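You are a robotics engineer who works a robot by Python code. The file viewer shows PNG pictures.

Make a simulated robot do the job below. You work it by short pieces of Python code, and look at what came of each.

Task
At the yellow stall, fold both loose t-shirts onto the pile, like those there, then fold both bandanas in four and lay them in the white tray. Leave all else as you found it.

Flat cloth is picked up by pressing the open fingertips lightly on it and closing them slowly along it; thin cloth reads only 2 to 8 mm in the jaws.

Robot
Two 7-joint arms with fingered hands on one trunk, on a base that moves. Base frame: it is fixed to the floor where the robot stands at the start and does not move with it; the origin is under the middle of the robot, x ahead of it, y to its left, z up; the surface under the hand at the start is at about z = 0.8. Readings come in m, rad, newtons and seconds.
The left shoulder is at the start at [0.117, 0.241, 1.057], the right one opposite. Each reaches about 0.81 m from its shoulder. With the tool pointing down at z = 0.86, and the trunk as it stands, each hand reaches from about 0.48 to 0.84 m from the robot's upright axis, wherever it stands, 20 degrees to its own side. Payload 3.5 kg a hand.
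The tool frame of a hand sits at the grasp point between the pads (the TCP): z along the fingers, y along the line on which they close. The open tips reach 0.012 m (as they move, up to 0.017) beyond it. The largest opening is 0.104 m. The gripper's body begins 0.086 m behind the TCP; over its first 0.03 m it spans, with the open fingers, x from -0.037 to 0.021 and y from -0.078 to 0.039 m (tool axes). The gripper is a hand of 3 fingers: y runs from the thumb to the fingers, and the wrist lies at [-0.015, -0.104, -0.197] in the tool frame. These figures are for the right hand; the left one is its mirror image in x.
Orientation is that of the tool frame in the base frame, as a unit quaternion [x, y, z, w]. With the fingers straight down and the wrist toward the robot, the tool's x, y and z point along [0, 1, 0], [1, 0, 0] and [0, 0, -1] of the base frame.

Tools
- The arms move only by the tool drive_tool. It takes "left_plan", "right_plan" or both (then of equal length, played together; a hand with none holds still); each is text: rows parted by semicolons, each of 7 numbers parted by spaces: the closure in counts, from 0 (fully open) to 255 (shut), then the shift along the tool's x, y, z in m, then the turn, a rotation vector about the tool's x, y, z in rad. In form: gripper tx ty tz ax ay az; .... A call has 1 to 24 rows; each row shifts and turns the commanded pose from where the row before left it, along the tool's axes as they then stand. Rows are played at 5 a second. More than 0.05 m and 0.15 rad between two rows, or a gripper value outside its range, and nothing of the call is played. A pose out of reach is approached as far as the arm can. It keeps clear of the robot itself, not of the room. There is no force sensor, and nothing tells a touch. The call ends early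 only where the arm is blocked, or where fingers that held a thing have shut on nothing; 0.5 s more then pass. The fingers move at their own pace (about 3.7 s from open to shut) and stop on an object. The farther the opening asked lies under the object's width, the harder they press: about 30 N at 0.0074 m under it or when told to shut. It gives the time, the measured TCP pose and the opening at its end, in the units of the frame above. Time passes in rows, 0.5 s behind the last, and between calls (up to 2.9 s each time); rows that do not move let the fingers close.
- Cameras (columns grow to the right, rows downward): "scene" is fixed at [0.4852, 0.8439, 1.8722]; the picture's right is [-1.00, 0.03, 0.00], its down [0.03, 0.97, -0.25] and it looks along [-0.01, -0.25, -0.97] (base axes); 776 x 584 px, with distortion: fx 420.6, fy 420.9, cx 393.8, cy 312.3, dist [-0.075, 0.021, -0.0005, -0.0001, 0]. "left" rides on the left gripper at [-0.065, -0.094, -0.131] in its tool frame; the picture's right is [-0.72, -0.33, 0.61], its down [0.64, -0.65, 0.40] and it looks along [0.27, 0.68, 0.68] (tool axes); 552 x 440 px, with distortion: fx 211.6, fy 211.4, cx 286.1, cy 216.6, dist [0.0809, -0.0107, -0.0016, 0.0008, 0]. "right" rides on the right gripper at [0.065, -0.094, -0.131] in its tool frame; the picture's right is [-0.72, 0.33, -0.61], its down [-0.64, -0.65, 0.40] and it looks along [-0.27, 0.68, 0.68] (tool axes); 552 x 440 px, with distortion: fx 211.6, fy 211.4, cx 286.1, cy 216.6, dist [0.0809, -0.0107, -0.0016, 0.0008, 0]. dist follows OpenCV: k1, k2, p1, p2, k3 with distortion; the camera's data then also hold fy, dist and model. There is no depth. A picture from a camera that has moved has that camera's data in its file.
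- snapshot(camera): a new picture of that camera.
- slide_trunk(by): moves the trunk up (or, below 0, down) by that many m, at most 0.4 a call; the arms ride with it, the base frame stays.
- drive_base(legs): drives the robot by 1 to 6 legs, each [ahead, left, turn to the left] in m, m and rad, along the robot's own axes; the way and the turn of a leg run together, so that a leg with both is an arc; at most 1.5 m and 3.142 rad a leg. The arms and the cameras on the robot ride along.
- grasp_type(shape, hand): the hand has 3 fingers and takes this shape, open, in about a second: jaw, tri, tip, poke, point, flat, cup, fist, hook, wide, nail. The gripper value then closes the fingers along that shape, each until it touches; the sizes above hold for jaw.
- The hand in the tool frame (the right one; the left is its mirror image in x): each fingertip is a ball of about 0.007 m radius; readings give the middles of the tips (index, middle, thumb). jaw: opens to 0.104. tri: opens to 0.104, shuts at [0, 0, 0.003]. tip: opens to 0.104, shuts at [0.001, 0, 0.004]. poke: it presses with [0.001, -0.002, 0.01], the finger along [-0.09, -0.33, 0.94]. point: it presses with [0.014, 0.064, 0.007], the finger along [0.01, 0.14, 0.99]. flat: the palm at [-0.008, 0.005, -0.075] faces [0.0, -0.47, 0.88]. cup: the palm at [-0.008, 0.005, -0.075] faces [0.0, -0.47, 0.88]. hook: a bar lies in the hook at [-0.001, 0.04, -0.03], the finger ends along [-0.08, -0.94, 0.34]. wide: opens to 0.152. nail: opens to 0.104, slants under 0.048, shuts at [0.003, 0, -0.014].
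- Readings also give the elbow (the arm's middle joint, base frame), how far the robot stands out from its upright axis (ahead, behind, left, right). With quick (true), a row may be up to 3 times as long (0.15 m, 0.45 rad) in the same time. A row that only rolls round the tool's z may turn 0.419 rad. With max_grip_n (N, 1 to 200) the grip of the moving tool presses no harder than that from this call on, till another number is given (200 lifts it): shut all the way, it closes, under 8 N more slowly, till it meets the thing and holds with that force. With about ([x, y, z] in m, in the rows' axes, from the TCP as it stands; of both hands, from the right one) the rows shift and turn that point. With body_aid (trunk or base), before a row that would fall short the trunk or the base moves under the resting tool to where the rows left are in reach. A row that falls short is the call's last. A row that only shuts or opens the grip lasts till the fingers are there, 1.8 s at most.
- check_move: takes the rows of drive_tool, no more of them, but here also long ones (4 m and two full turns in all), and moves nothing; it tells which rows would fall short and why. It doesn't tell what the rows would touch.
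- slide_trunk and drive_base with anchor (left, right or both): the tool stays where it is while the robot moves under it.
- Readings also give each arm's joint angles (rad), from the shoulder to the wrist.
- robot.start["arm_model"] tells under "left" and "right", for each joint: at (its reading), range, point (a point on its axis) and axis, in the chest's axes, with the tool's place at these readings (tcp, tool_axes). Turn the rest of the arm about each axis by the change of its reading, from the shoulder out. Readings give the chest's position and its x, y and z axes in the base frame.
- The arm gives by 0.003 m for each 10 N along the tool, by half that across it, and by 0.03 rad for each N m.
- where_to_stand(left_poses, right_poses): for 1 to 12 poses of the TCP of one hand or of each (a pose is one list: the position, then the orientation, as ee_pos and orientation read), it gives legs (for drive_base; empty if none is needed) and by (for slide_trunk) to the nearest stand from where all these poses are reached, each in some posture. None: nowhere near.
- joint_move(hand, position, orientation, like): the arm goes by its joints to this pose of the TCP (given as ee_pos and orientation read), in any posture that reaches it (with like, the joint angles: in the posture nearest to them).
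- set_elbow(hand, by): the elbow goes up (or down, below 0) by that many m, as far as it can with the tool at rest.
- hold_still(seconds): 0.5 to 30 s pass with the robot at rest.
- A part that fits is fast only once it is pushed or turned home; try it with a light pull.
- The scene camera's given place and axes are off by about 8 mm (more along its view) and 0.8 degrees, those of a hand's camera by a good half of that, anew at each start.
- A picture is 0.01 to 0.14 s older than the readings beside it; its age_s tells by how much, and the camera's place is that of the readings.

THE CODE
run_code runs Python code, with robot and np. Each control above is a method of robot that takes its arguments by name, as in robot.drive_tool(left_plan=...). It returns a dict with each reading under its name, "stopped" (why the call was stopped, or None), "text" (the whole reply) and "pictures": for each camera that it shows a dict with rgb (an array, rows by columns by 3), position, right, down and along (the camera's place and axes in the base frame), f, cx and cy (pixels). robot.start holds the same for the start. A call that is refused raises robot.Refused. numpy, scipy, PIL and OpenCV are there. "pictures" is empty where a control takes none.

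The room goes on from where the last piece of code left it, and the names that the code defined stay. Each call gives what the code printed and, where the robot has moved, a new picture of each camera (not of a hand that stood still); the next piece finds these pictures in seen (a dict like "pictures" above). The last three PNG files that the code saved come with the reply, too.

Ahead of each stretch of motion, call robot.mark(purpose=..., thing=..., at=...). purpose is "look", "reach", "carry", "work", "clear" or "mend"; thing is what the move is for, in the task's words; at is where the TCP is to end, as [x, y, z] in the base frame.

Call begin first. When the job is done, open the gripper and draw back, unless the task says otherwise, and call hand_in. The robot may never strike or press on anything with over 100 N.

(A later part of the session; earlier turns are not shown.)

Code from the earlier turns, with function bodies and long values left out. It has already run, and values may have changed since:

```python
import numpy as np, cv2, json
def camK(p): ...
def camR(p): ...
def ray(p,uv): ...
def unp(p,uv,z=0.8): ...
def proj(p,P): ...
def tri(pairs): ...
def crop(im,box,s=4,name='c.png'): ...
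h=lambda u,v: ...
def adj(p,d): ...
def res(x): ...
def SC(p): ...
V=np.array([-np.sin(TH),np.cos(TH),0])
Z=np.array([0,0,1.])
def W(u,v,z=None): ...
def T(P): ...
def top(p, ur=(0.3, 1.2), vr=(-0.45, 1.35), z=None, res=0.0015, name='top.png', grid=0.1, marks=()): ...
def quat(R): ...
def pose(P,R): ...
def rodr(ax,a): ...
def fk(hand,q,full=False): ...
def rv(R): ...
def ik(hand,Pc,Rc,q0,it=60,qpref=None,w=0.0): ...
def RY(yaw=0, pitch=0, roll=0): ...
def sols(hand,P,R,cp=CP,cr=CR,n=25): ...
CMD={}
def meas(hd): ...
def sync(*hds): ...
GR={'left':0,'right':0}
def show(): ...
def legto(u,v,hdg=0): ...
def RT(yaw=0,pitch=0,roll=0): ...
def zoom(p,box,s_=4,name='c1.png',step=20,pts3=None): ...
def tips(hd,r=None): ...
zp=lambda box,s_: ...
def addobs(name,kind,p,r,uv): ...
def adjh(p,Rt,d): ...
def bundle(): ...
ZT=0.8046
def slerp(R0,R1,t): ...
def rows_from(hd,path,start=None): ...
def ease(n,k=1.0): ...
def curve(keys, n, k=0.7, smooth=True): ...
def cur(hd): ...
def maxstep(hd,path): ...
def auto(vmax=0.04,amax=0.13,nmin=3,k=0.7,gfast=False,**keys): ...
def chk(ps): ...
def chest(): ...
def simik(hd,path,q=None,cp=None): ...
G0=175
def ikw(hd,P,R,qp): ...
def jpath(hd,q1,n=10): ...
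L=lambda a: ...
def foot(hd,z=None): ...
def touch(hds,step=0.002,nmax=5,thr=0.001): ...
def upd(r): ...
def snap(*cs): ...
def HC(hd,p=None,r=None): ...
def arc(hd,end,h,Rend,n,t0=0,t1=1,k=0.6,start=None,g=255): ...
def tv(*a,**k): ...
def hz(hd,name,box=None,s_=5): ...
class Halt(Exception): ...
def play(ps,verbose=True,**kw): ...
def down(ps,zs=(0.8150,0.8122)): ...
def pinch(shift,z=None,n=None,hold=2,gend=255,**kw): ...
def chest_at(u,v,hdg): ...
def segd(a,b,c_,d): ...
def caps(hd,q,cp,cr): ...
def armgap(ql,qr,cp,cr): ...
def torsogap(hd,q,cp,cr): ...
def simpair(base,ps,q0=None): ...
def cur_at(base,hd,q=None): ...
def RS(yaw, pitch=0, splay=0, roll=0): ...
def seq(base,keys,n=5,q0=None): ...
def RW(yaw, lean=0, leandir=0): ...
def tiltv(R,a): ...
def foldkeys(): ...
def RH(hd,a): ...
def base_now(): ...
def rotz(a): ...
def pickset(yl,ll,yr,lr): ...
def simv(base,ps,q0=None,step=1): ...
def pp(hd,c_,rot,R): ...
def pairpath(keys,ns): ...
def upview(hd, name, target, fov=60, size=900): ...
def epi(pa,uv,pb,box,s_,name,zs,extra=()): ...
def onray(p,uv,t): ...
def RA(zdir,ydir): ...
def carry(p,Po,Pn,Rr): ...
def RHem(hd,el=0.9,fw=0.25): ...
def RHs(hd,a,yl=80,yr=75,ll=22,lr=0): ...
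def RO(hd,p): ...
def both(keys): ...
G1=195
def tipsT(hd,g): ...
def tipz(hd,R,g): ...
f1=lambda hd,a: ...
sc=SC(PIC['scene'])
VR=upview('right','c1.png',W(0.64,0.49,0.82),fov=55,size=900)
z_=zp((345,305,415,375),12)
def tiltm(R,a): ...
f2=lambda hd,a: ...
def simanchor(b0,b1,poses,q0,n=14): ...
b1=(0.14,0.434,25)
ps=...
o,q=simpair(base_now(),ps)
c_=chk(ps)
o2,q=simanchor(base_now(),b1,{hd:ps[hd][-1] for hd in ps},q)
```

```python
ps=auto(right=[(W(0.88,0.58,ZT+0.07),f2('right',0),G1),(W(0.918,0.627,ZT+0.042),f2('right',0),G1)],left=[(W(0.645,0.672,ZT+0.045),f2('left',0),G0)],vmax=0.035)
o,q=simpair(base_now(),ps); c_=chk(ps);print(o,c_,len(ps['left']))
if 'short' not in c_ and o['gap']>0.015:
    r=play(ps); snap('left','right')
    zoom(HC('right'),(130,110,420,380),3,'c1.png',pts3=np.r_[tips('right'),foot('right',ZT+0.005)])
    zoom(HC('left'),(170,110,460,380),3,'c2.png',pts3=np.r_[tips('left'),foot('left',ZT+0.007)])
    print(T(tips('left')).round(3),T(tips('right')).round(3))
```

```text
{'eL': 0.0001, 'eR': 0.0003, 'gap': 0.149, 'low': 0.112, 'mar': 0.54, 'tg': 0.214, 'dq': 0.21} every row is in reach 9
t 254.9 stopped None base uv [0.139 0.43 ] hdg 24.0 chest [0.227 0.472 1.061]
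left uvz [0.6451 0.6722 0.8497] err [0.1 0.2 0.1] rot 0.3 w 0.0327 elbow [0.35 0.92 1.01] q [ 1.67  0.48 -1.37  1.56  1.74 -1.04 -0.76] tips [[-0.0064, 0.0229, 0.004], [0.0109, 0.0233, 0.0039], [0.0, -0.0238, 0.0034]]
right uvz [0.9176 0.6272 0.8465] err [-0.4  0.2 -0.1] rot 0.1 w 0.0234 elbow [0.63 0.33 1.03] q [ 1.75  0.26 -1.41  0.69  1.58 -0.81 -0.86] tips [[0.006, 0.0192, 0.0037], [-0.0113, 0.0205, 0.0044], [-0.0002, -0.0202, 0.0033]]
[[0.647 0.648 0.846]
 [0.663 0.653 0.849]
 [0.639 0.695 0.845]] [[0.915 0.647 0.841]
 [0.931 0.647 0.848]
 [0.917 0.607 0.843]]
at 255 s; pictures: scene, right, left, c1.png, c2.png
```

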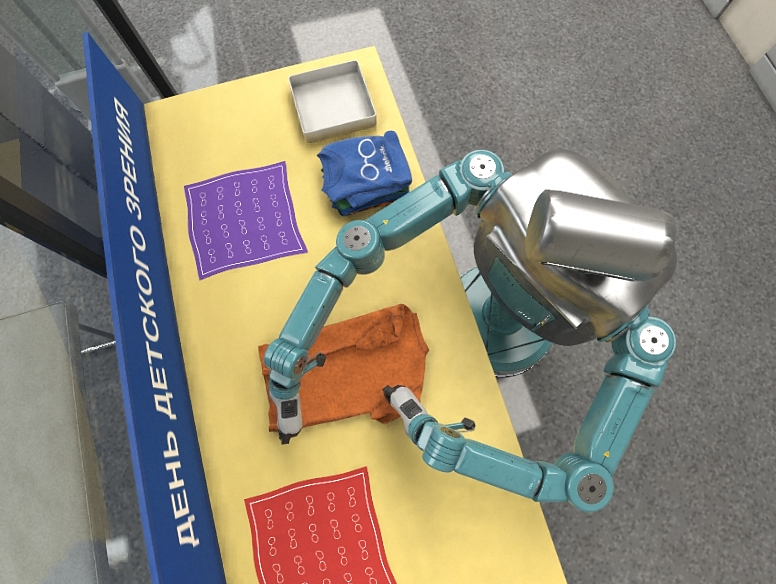

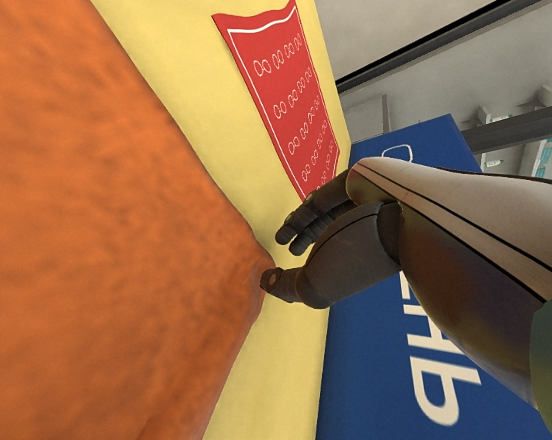

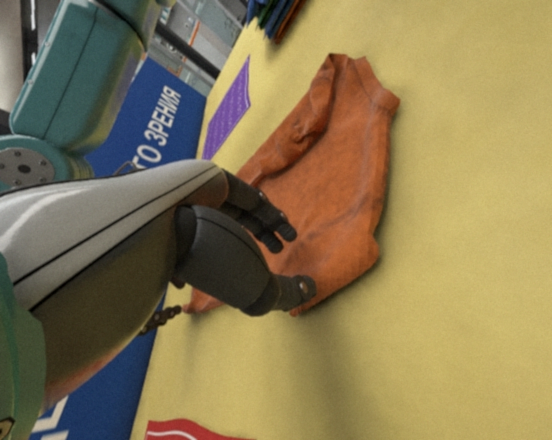

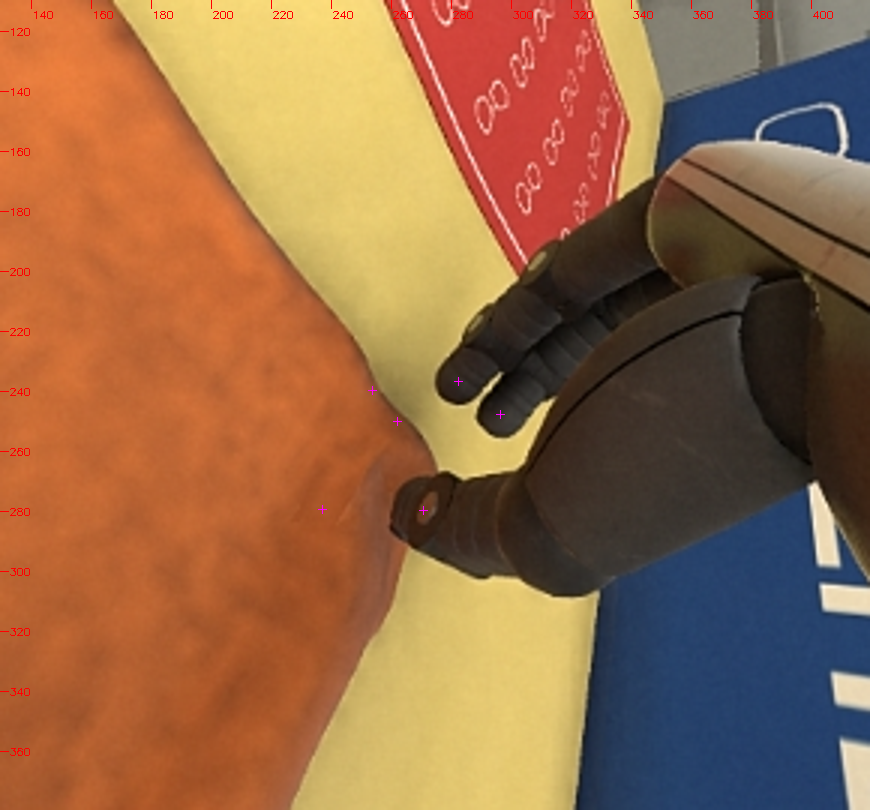

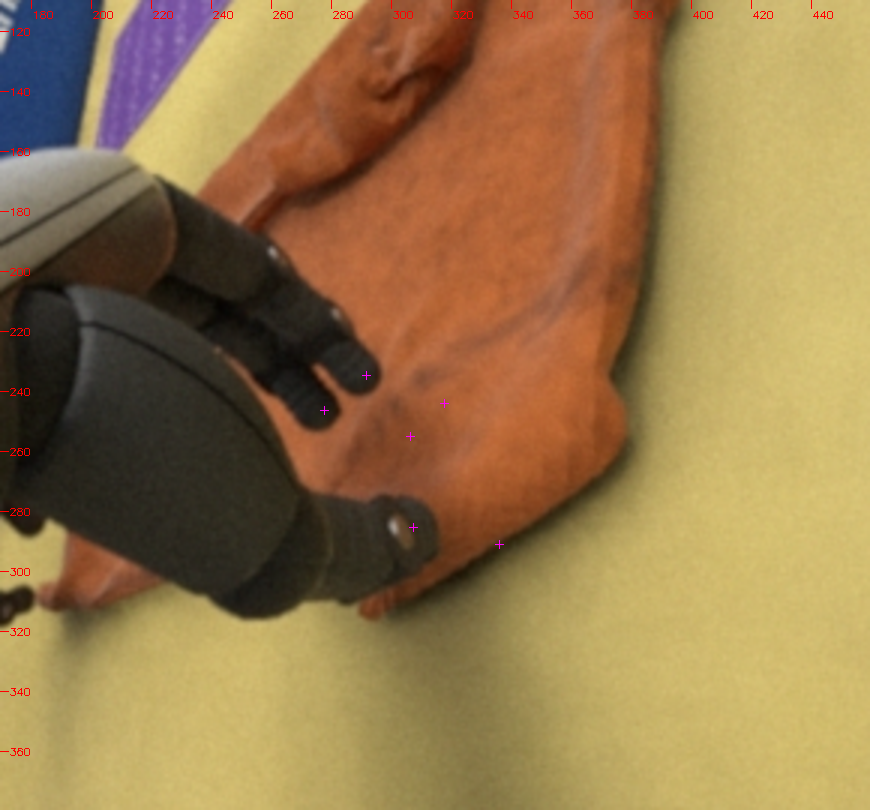

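```python
ps=auto(right=[(W(0.920,0.6245,0.821),f2('right',1),G1)],left=[(W(0.645,0.670,0.821),f2('left',0),G0)],vmax=0.012,k=0.9)
for hd,zs in(('left',(0.8165,0.8135)),('right',(0.8165,0.8138))):
    P,R,g=ps[hd][-1]; ps[hd]+=[(np.r_[P[:2],z_],R,g) for z_ in zs]
r=play(ps)
robot.mark(purpose='work',thing='orange t-shirt, fold left side in',at=L(W(0.645,0.54,ZT+0.034)))
r=pinch({'right':-0.010,'left':0.012},z={'left':0.8128,'right':0.8130},max_grip_n=13)
A0={hd:CMD[hd] for hd in CMD}
END={'right':(W(0.920,0.566,ZT+0.030),0.026,f2('right',38)),'left':(W(0.645,0.540,ZT+0.036),0.052,f2('left',38))}
ps={hd:arc(hd,*END[hd],7,0,0.45) for hd in END}
r=play(ps); hz('left','c1.png',(170,110,460,380),3); hz('right','c2.png',(130,110,420,380),3)
```

```text
t 256.5 stopped None base uv [0.139 0.43 ] hdg 24.0 chest [0.227 0.472 1.062]
left uvz [0.6455 0.6699 0.8149] err [ 0.5 -0.1  1.4] rot 0.4 w 0.0327 elbow [0.35 0.91 0.99] q [ 1.6   0.48 -1.39  1.55  1.69 -0.99 -0.78] tips [[-0.0064, 0.0229, 0.004], [0.0109, 0.0233, 0.0039], [0.0, -0.0238, 0.0034]]
right uvz [0.9197 0.6244 0.8145] err [-0.3 -0.1  0.7] rot 0.3 w 0.0234 elbow [0.63 0.34 1.01] q [ 1.68  0.25 -1.39  0.65  1.58 -0.76 -0.91] tips [[0.006, 0.0192, 0.0037], [-0.0113, 0.0205, 0.0044], [-0.0002, -0.0202, 0.0033]]
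t 258.9 stopped None base uv [0.139 0.43 ] hdg 24.0 chest [0.226 0.472 1.062]
left uvz [0.6486 0.6591 0.8146] err [-0.1  0.5  1.8] rot 0.3 w 0.0099 elbow [0.36 0.91 0.99] q [ 1.61  0.45 -1.39  1.54  1.67 -0.99 -0.76] tips [[-0.006, 0.0089, 0.0032], [0.0116, 0.0099, 0.003], [-0.0012, -0.007, 0.0009]]
right uvz [0.9183 0.6149 0.8141] err [-0.9  0.4  1.1] rot 0.3 w 0.007 elbow [0.64 0.32 1.01] q [ 1.68  0.3  -1.39  0.73  1.57 -0.75 -0.88] tips [[0.006, 0.0083, 0.0033], [-0.011, 0.0067, 0.0023], [0.0007, -0.005, 0.0003]]
t 260.8 stopped None base uv [0.139 0.43 ] hdg 24.0 chest [0.227 0.472 1.061]
left uvz [0.6469 0.607  0.8762] err [-0.1  0.1 -0.1] rot 0.2 w 0.0063 elbow [0.41 0.86 1.07] q [ 1.88  0.22 -1.5   1.57  1.53 -1.18 -0.42] tips [[-0.0063, 0.0088, 0.004], [0.0113, 0.0086, 0.0026], [-0.0007, -0.0068, 0.0025]]
right uvz [0.9192 0.5937 0.8483] err [-0.4  0.3  0.2] rot 0.2 w 0.0047 elbow [0.64 0.25 0.99] q [ 1.58  0.54 -1.26  1.    1.74 -0.6  -0.94] tips [[0.0077, 0.0077, 0.0027], [-0.0117, 0.0059, 0.0019], [0.0007, -0.004, 0.0005]]
at 261 s; pictures: scene, right, left, c1.png, c2.png
```

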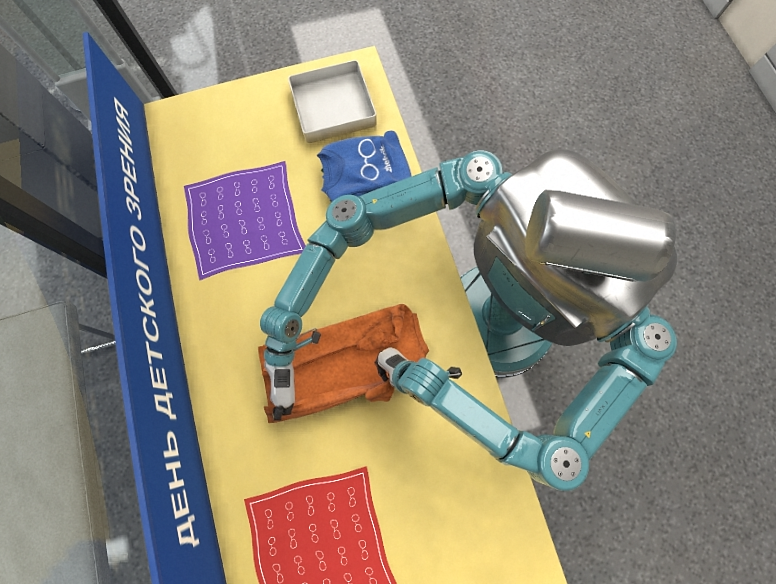

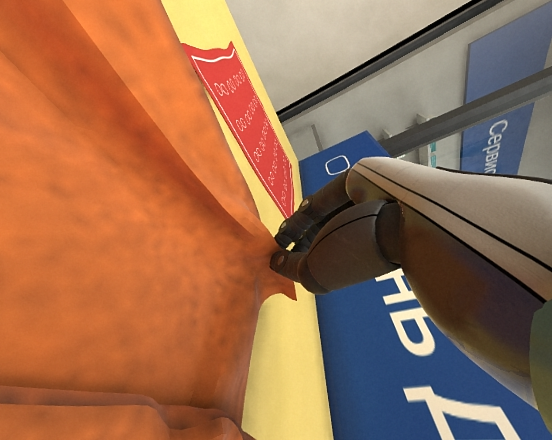

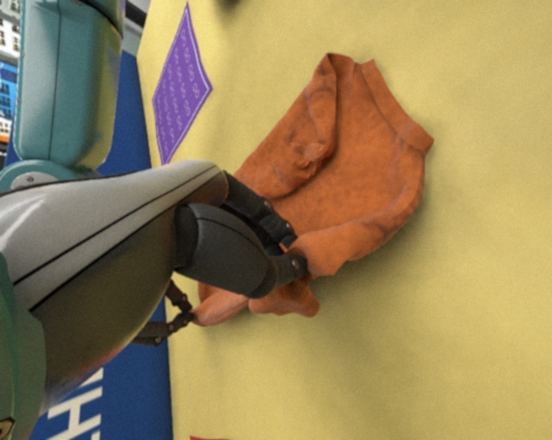

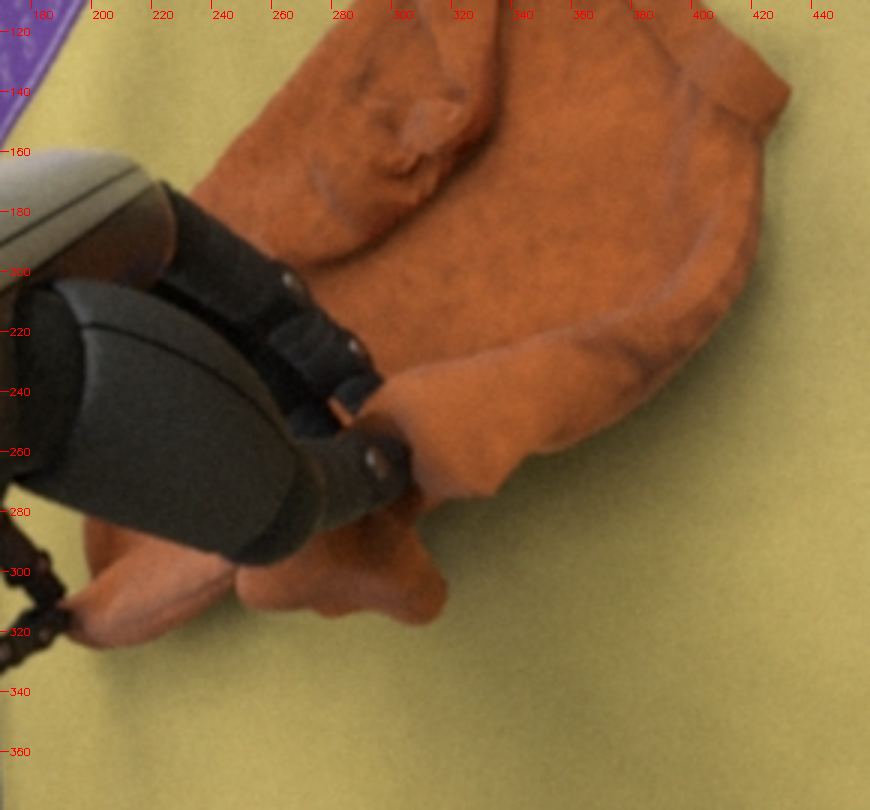

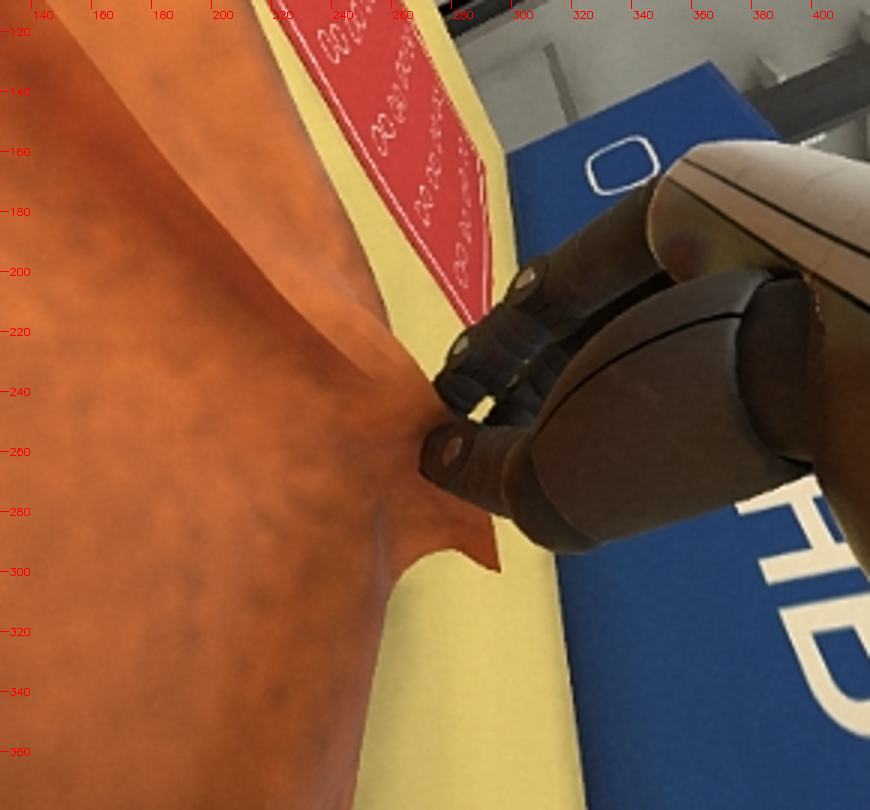

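```python
ps={hd:arc(hd,*END[hd],8,0.45,1,start=A0[hd]) for hd in END}
c_=chk(ps);print(c_,[maxstep(hd,ps[hd]) for hd in ps],simpair(base_now(),ps)[0])
if 'short' not in c_:
    r=play(ps); tv((0.46,1.0),(0.3,0.72),0.0006); hz('left','c1.png',(130,60,500,400),3)
```

```text
every row is in reach [(np.float64(0.005711974480834233), np.float64(0.05853454448286341)), (np.float64(0.013862428561456933), np.float64(0.060116559198616915))] {'eL': 0.0002, 'eR': 0.0, 'gap': 0.122, 'low': 0.027, 'mar': 0.22, 'tg': 0.151, 'dq': 0.1}
t 263.4 stopped None base uv [0.139 0.43 ] hdg 24.0 chest [0.227 0.472 1.06 ]
left uvz [0.6454 0.54   0.8412] err [0.4 0.  0.6] rot 0.1 w 0.0063 elbow [0.45 0.74 1.07] q [ 1.89 -0.18 -1.62  1.36  1.32 -1.4  -0.27] tips [[-0.006, 0.0088, 0.0034], [0.0103, 0.0076, 0.0027], [-0.0007, -0.0068, 0.0025]]
right uvz [0.9196 0.5666 0.8341] err [-0.4  0.6 -0.5] rot 0.0 w 0.0047 elbow [0.61 0.22 0.92] q [ 1.24  0.58 -0.83  1.02  2.12 -0.56 -1.47] tips [[0.0073, 0.0069, 0.0027], [-0.0117, 0.0059, 0.0019], [0.0001, -0.0045, 0.0004]]
at 264 s; pictures: scene, right, left, top.png, c1.png
```

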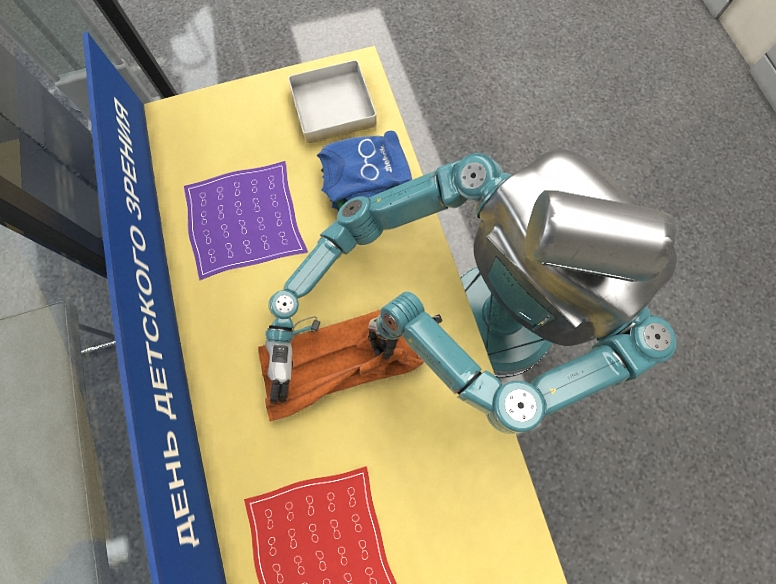

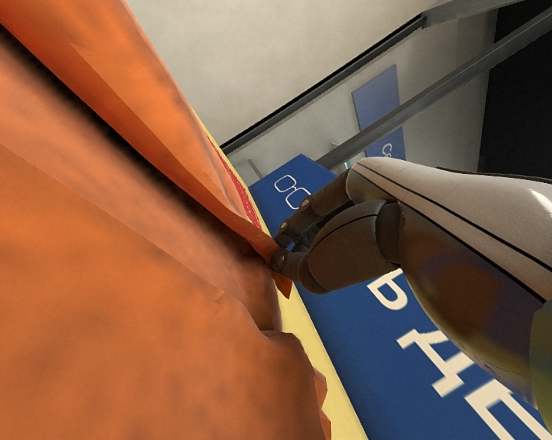

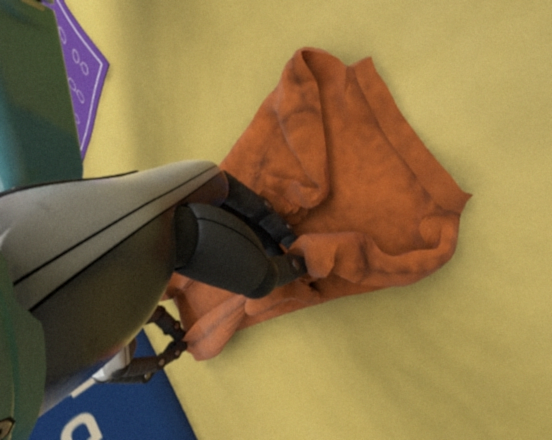

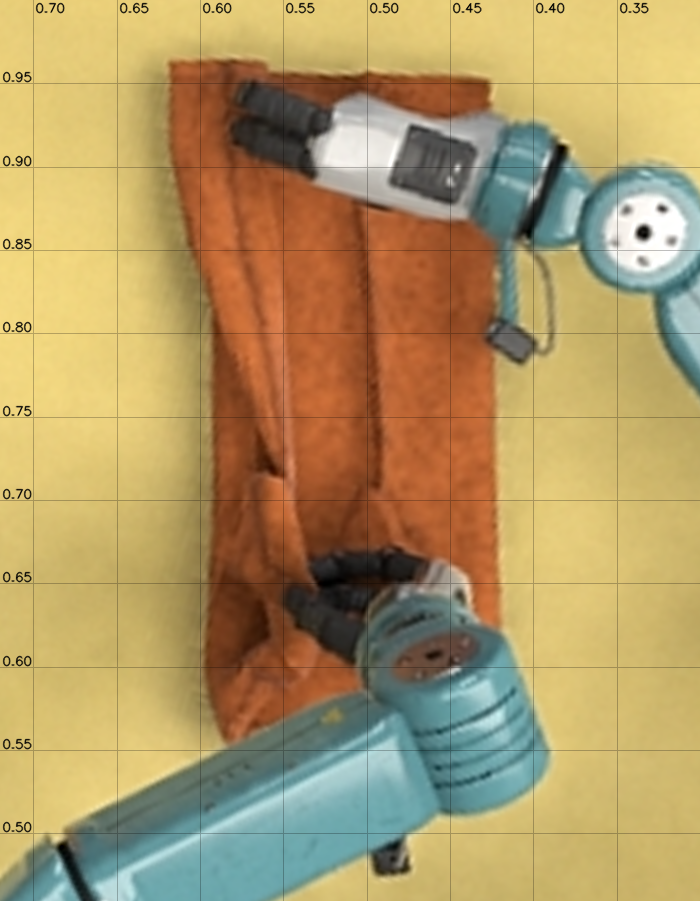

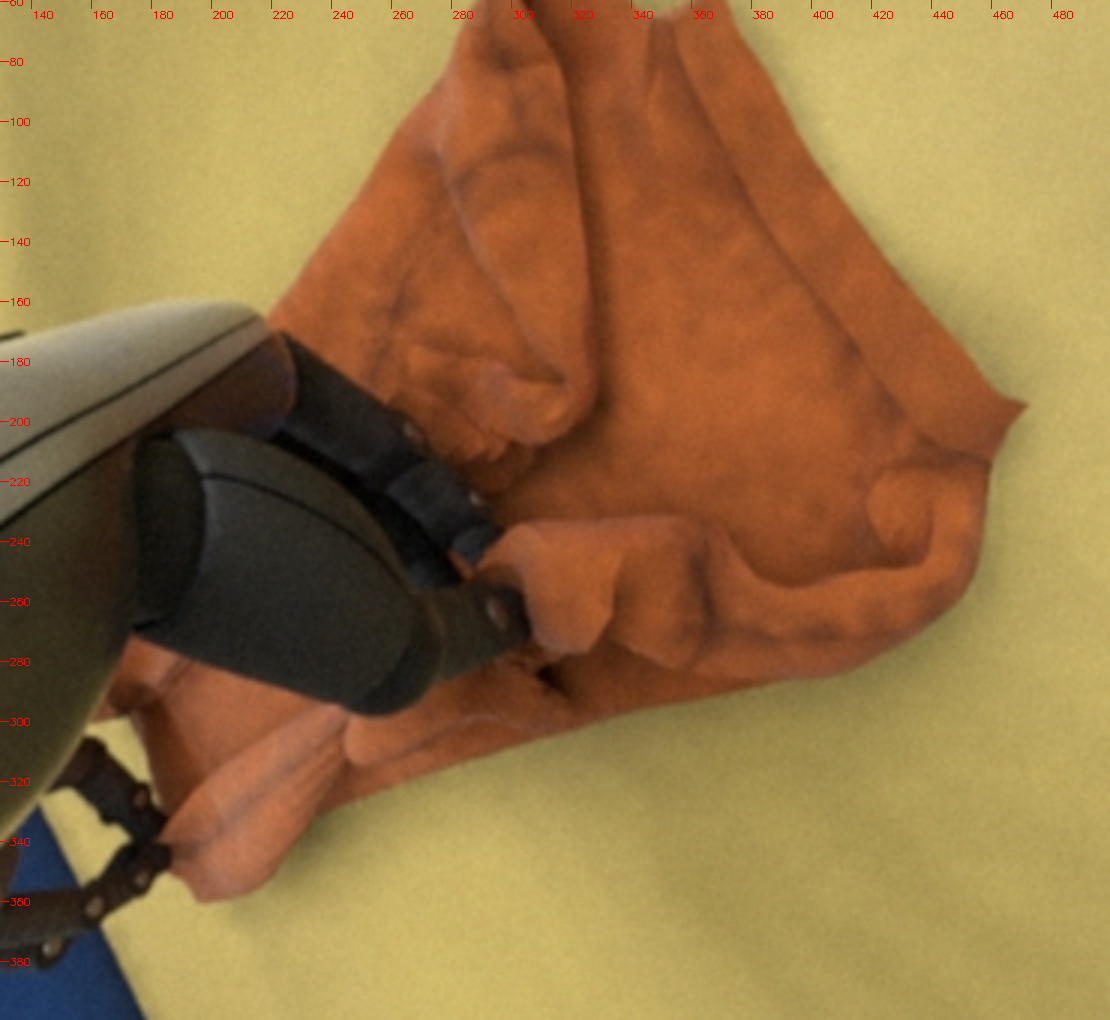

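```python
tv((0.76,1.0),(0.48,0.68),0.00025)
VL=upview('left','c1.png',W(0.88,0.58,0.82),fov=35,size=900)
VR=upview('right','c2.png',W(0.88,0.58,0.82),fov=75,size=900)
print(T(HC('left')['position']).round(3),T(HC('right')['position']).round(3))
```

```text
[0.535 0.524 0.973] [0.8   0.482 0.907]
at 264 s; pictures: top.png, c1.png, c2.png
```

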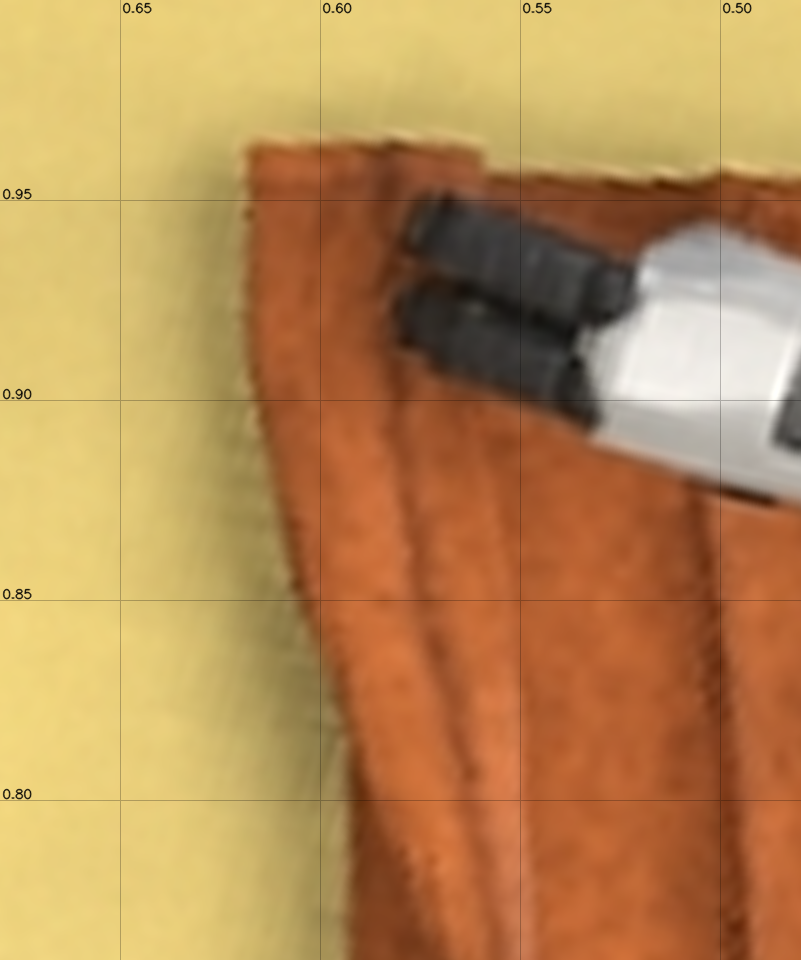

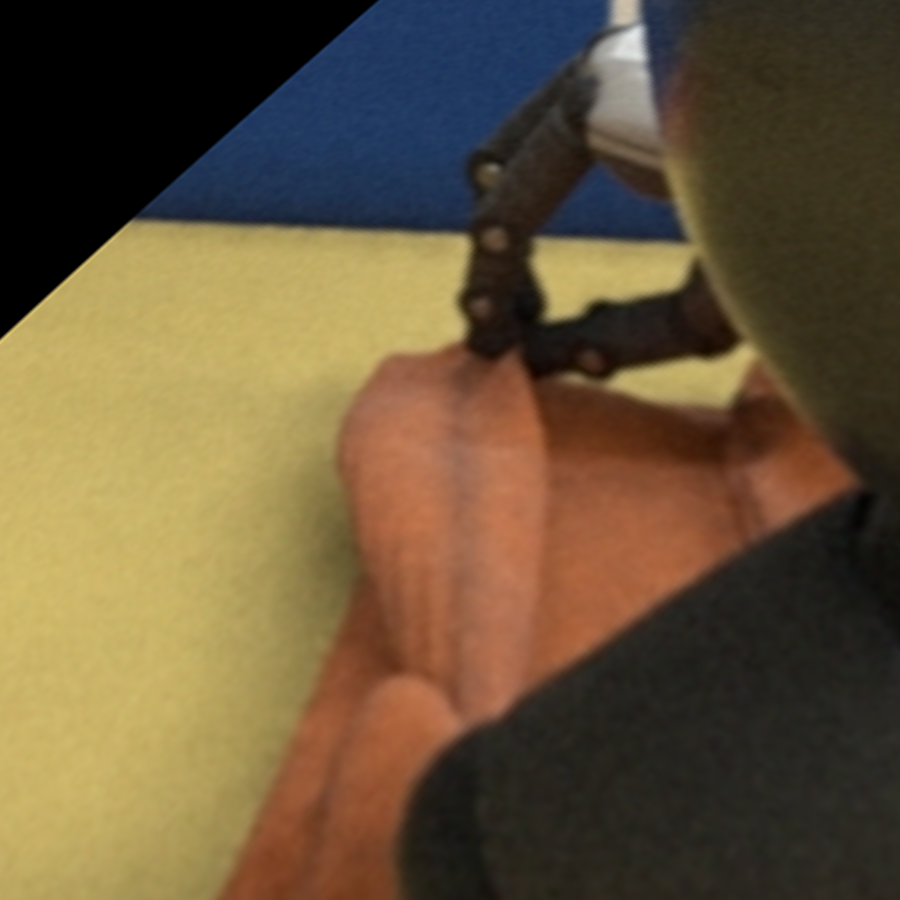

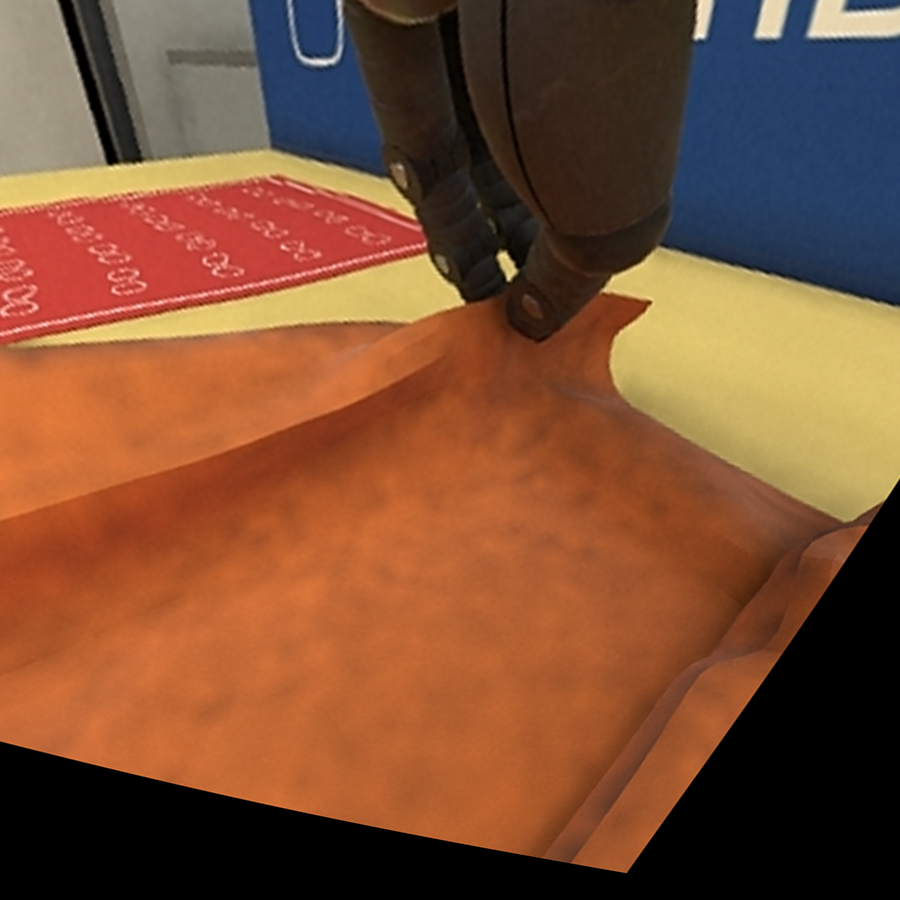

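```python
ps=auto(right=[(W(0.920,0.550,ZT+0.036),f2('right',38),255),(W(0.920,0.533,ZT+0.033),f2('right',38),255)],left=[(W(0.645,0.536,ZT+0.036),f2('left',38),255)],vmax=0.012)
c_=chk(ps);print(c_,simpair(base_now(),ps)[0])
if 'short' not in c_:
    r=play(ps); tv((0.5,1.0),(0.38,0.68),0.0005)
    snap('left','right')
    VL=upview('left','c1.png',W(0.88,0.56,0.82),fov=35,size=700)
    VR=upview('right','c2.png',W(0.88,0.56,0.82),fov=75,size=700)
```

```text
every row is in reach {'eL': 0.0, 'eR': 0.0002, 'gap': 0.122, 'low': 0.03, 'mar': 0.22, 'tg': 0.155, 'dq': 0.03}
t 265.0 stopped None base uv [0.139 0.43 ] hdg 24.0 chest [0.227 0.472 1.061]
left uvz [0.6451 0.5363 0.8404] err [ 0.1  0.3 -0.2] rot 0.2 w 0.0063 elbow [0.45 0.74 1.07] q [ 1.89 -0.19 -1.62  1.35  1.32 -1.4  -0.27] tips [[-0.006, 0.0088, 0.0034], [0.0103, 0.0076, 0.0027], [-0.0007, -0.0068, 0.0025]]
right uvz [0.9197 0.5331 0.8378] err [-0.3  0.1  0.2] rot 0.2 w 0.0047 elbow [0.6  0.19 0.92] q [ 1.2   0.65 -0.79  1.08  2.13 -0.6  -1.48] tips [[0.0073, 0.0069, 0.0027], [-0.0117, 0.0059, 0.0019], [0.0001, -0.0045, 0.0004]]
at 265 s; pictures: scene, right, left, top.png, c1.png, c2.png
```

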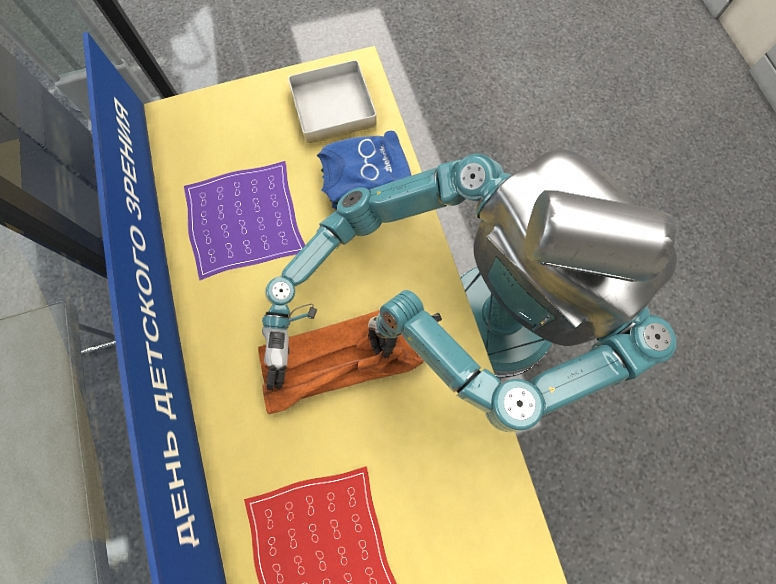

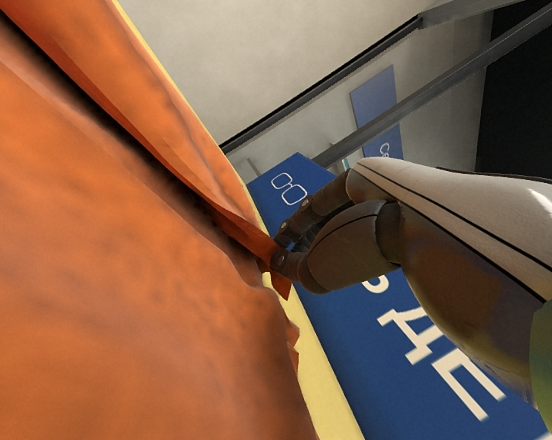

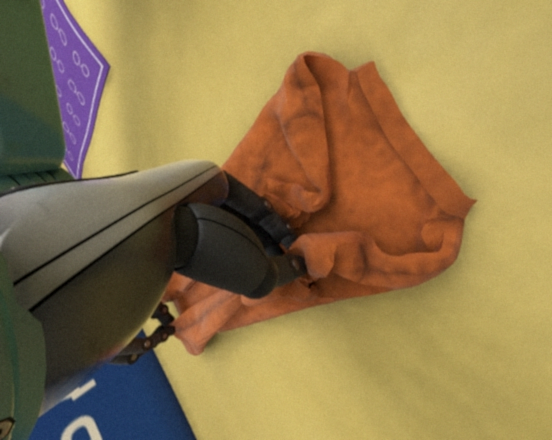

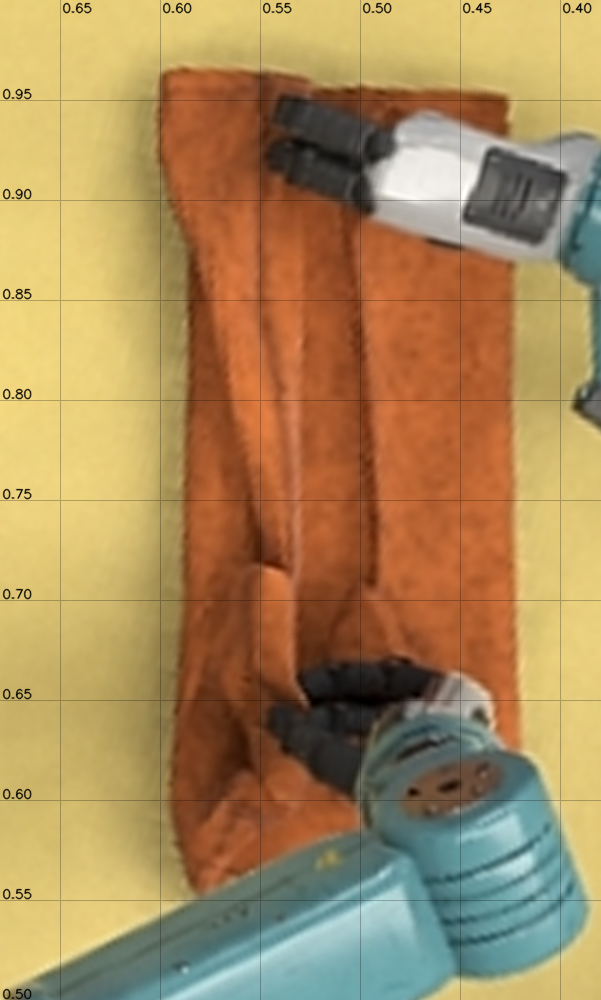

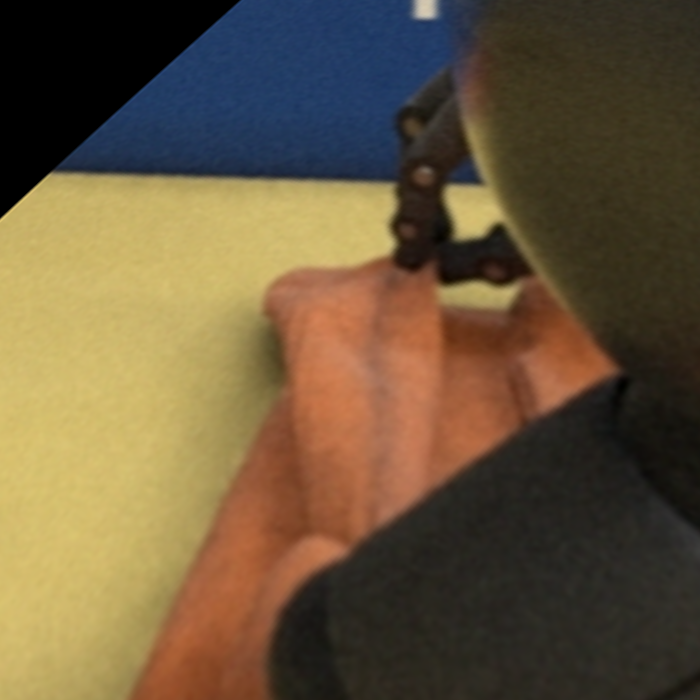

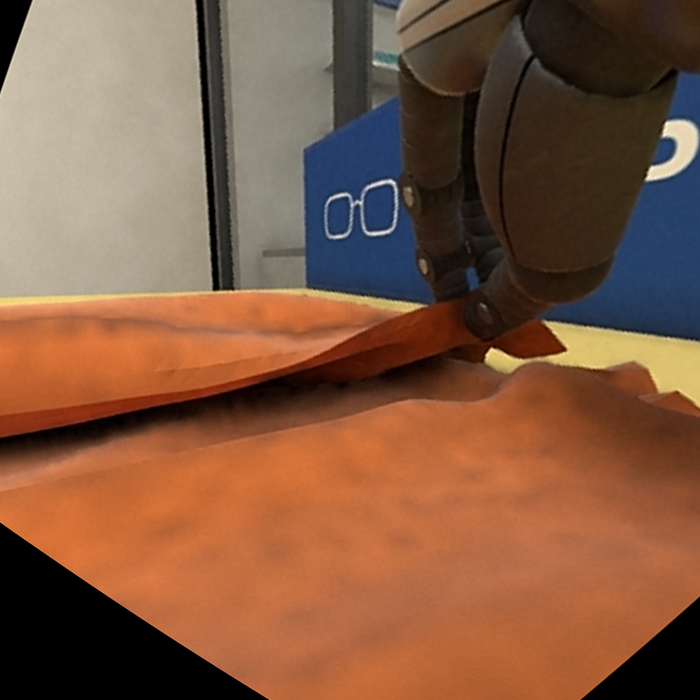

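```python
show(); print(GR)
if GR['left']==255 and GR['right']==255:
    robot.mark(purpose='clear',thing='orange t-shirt',at=L(W(0.645,0.46,ZT+0.075)))
    ps={}
    for hd,sg,dv,zs in(('right',1,0.0,0.028),('left',-1,-0.002,0.033)):
        P,R=CMD[hd]; P1_=P+dv*V-0.005*Z; p=[(P+(P1_-P)*0.5,R,255),(P1_,R,255)]
        for i in range(1,6): p.append((P1_+sg*R[:,1]*0.0015*i,R,255-18*i))
        Pe=p[-1][0]; u_,v_,_=T(Pe)
        p+=curve([p[-1],(W(u_,v_+0.004,ZT+zs+0.007),f2(hd,10),160),(W(u_,v_-0.025,ZT+zs),f2(hd,-7),160),(W(u_,v_-0.05,ZT+zs+0.005),f2(hd,-12),160),(W(u_-0.005,v_-0.062,ZT+0.08),f2(hd,-5),160)],14,k=0.3)
        ps[hd]=p
    c_=chk(ps);print(c_,[maxstep(hd,ps[hd]) for hd in ps],simpair(base_now(),ps)[0])
    if 'short' not in c_:
        r=play(ps); tv((0.46,1.0),(0.3,0.72),0.0006); snap('left','right')
        VR=upview('right','c2.png',W(0.90,0.54,0.82),fov=70,size=700)
```

```text
t 265.0 stopped None base uv [0.139 0.43 ] hdg 24.0 chest [0.227 0.472 1.061]
left uvz [0.6451 0.5363 0.8404] err [ 0.1  0.3 -0.2] rot 0.2 w 0.0063 elbow [0.45 0.74 1.07] q [ 1.89 -0.19 -1.62  1.35  1.32 -1.4  -0.27] tips [[-0.006, 0.0088, 0.0034], [0.0103, 0.0076, 0.0027], [-0.0007, -0.0068, 0.0025]]
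right uvz [0.9197 0.5331 0.8378] err [-0.3  0.1  0.2] rot 0.2 w 0.0047 elbow [0.6  0.19 0.92] q [ 1.2   0.65 -0.79  1.08  2.13 -0.6  -1.48] tips [[0.0073, 0.0069, 0.0027], [-0.0117, 0.0059, 0.0019], [0.0001, -0.0045, 0.0004]]
{'left': 255, 'right': 255}
every row is in reach [(np.float64(0.022436215834782097), np.float64(0.08631419823036679)), (np.float64(0.0215843604930826), np.float64(0.08498046885936208))] {'eL': 0.0003, 'eR': 0.0002, 'gap': 0.131, 'low': 0.025, 'mar': 0.21, 'tg': 0.155, 'dq': 0.1}
t 270.1 stopped None base uv [0.139 0.43 ] hdg 24.0 chest [0.227 0.472 1.061]
left uvz [0.6375 0.4781 0.8848] err [-0.2  0.2  0.2] rot 0.2 w 0.0391 elbow [0.42 0.82 1.01] q [ 1.67  0.09 -1.33  1.58  1.45 -1.   -0.27] tips [[-0.006, 0.0257, 0.0039], [0.0107, 0.0267, 0.0044], [0.0, -0.0277, 0.0033]]
right uvz [0.9155 0.4762 0.8843] err [-0.1 -0.6 -0.3] rot 0.3 w 0.0363 elbow [0.64 0.2  1.05] q [ 1.8   0.72 -1.41  1.17  1.57 -0.97 -0.81] tips [[0.0059, 0.0263, 0.0046], [-0.0111, 0.0269, 0.0052], [-0.0004, -0.0262, 0.003]]
at 270 s; pictures: scene, right, left, top.png, c2.png
```

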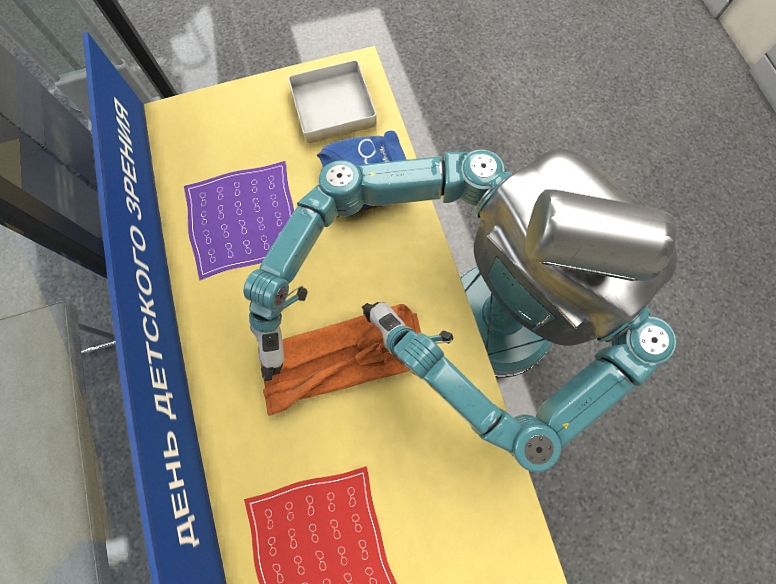

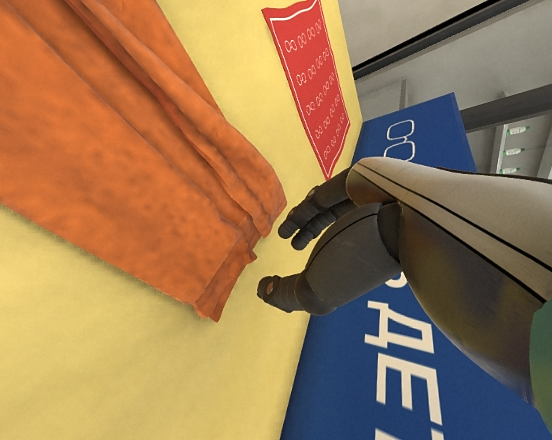

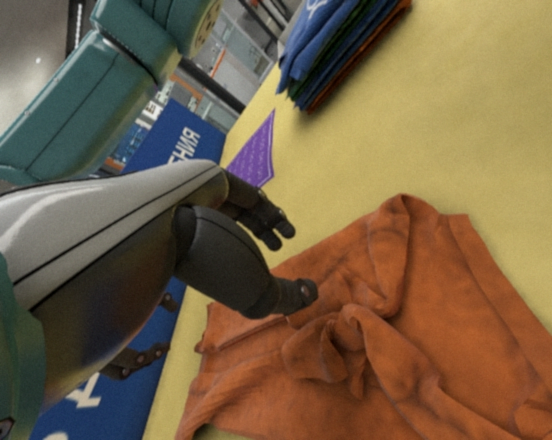

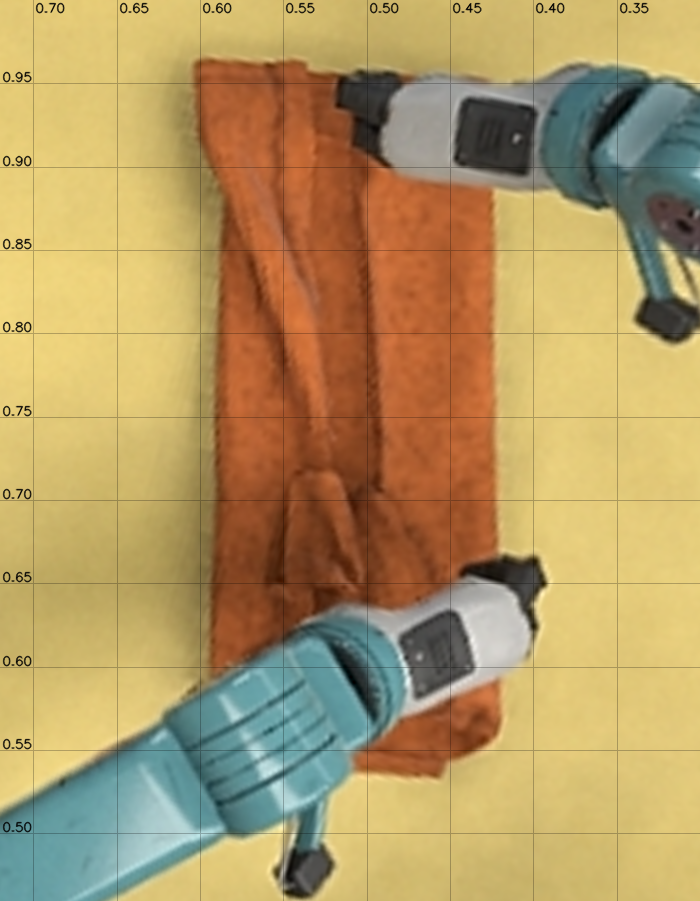

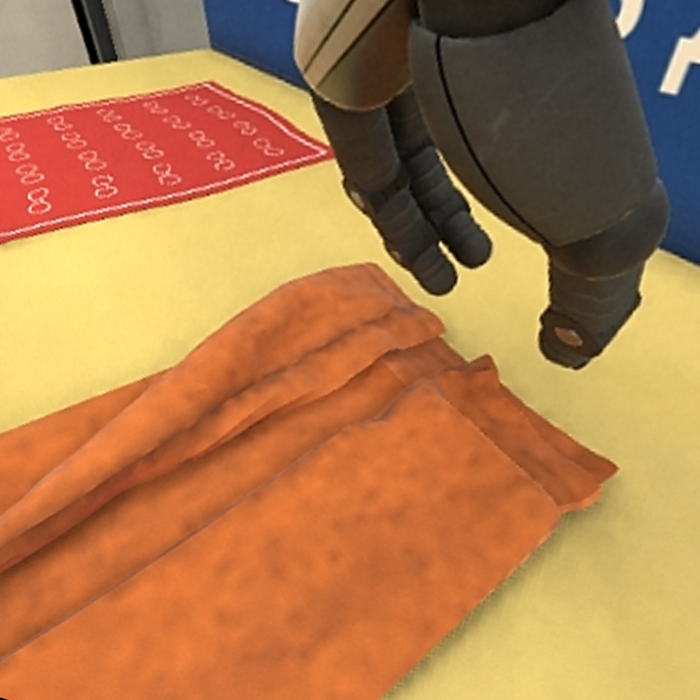

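```python
VP={'left':0.574,'right':0.452}
for sl,sr in((-14,28),(-25,25),(-30,30)):
    RQ=lambda hd,a: RS(0,a,sl if hd=='left' else sr)
    ps=auto(left=[(W(0.70,0.58,ZT+0.085),RW(-55,10,0),165),(W(0.80,0.64,ZT+0.08),RW(-35,12,0),165)],right=[(W(0.86,0.44,ZT+0.08),RW(55,15,0),165)])
    o,q=simpair(base_now(),ps); print(o,len(ps['left']))
    b2=(0.16,0.513,0)
    o,q=simanchor(base_now(),b2,{hd:ps[hd][-1] for hd in ps},q); print(o)
    keys={hd:[(W(0.94,VP[hd],ZT+0.05),RQ(hd,3),165),(W(0.94,VP[hd],0.8135),RQ(hd,-1),165),(W(0.85,VP[hd],ZT+0.125),RQ(hd,10),165)] for hd in VP}
    o,q=simpair(b2,seq(b2,keys,q0=q),q0=q); print(o)
    b3=(0.02,0.513,0)
    keys={hd:[(W(0.61,VP[hd],ZT+0.05),RQ(hd,35),165),(W(0.60,VP[hd],ZT+0.04),RQ(hd,0),165),(W(0.54,VP[hd],ZT+0.04),RQ(hd,-8),165),(W(0.6,VP[hd],ZT+0.1),RQ(hd,-8),165),(W(0.735,VP[hd],ZT+0.012),RQ(hd,-16),165)] for hd in VP}
    o,q=simpair(b3,seq(b3,keys,q0=q),q0=q); print(o); print()
```

```text
{'eL': 0.0002, 'eR': 0.0002, 'gap': 0.13, 'low': 0.156, 'mar': 0.48, 'tg': 0.192, 'dq': 0.17} 8
{'eL': 0.0003, 'eR': 0.0003, 'gap': 0.14, 'low': 0.159, 'mar': 0.53, 'tg': 0.199, 'dq': 0.08}
{'eL': 0.9611, 'eR': 0.9745, 'gap': -0.045, 'low': 0.116, 'mar': 0.02, 'tg': 0.078, 'dq': 1.95}
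{'eL': 0.1982, 'eR': 0.9883, 'gap': 0.066, 'low': 0.143, 'mar': 0.02, 'tg': 0.046, 'dq': 1.37}

{'eL': 0.0002, 'eR': 0.0002, 'gap': 0.13, 'low': 0.156, 'mar': 0.48, 'tg': 0.192, 'dq': 0.17} 8
{'eL': 0.0003, 'eR': 0.0003, 'gap': 0.14, 'low': 0.159, 'mar': 0.53, 'tg': 0.199, 'dq': 0.08}
{'eL': 0.0118, 'eR': 0.0122, 'gap': 0.044, 'low': 0.116, 'mar': 0.07, 'tg': 0.165, 'dq': 0.46}
{'eL': 0.0002, 'eR': 0.0002, 'gap': 0.044, 'low': 0.073, 'mar': 0.35, 'tg': 0.171, 'dq': 0.51}

{'eL': 0.0002, 'eR': 0.0002, 'gap': 0.13, 'low': 0.156, 'mar': 0.48, 'tg': 0.192, 'dq': 0.17} 8
{'eL': 0.0003, 'eR': 0.0003, 'gap': 0.14, 'low': 0.159, 'mar': 0.53, 'tg': 0.199, 'dq': 0.08}
{'eL': 0.9912, 'eR': 0.9781, 'gap': -0.077, 'low': 0.115, 'mar': 0.02, 'tg': 0.078, 'dq': 1.74}
{'eL': 1.0353, 'eR': 0.9688, 'gap': -0.079, 'low': 0.149, 'mar': 0.02, 'tg': 0.075, 'dq': 1.81}
at 270 s; pictures: none, as the robot has not moved
```

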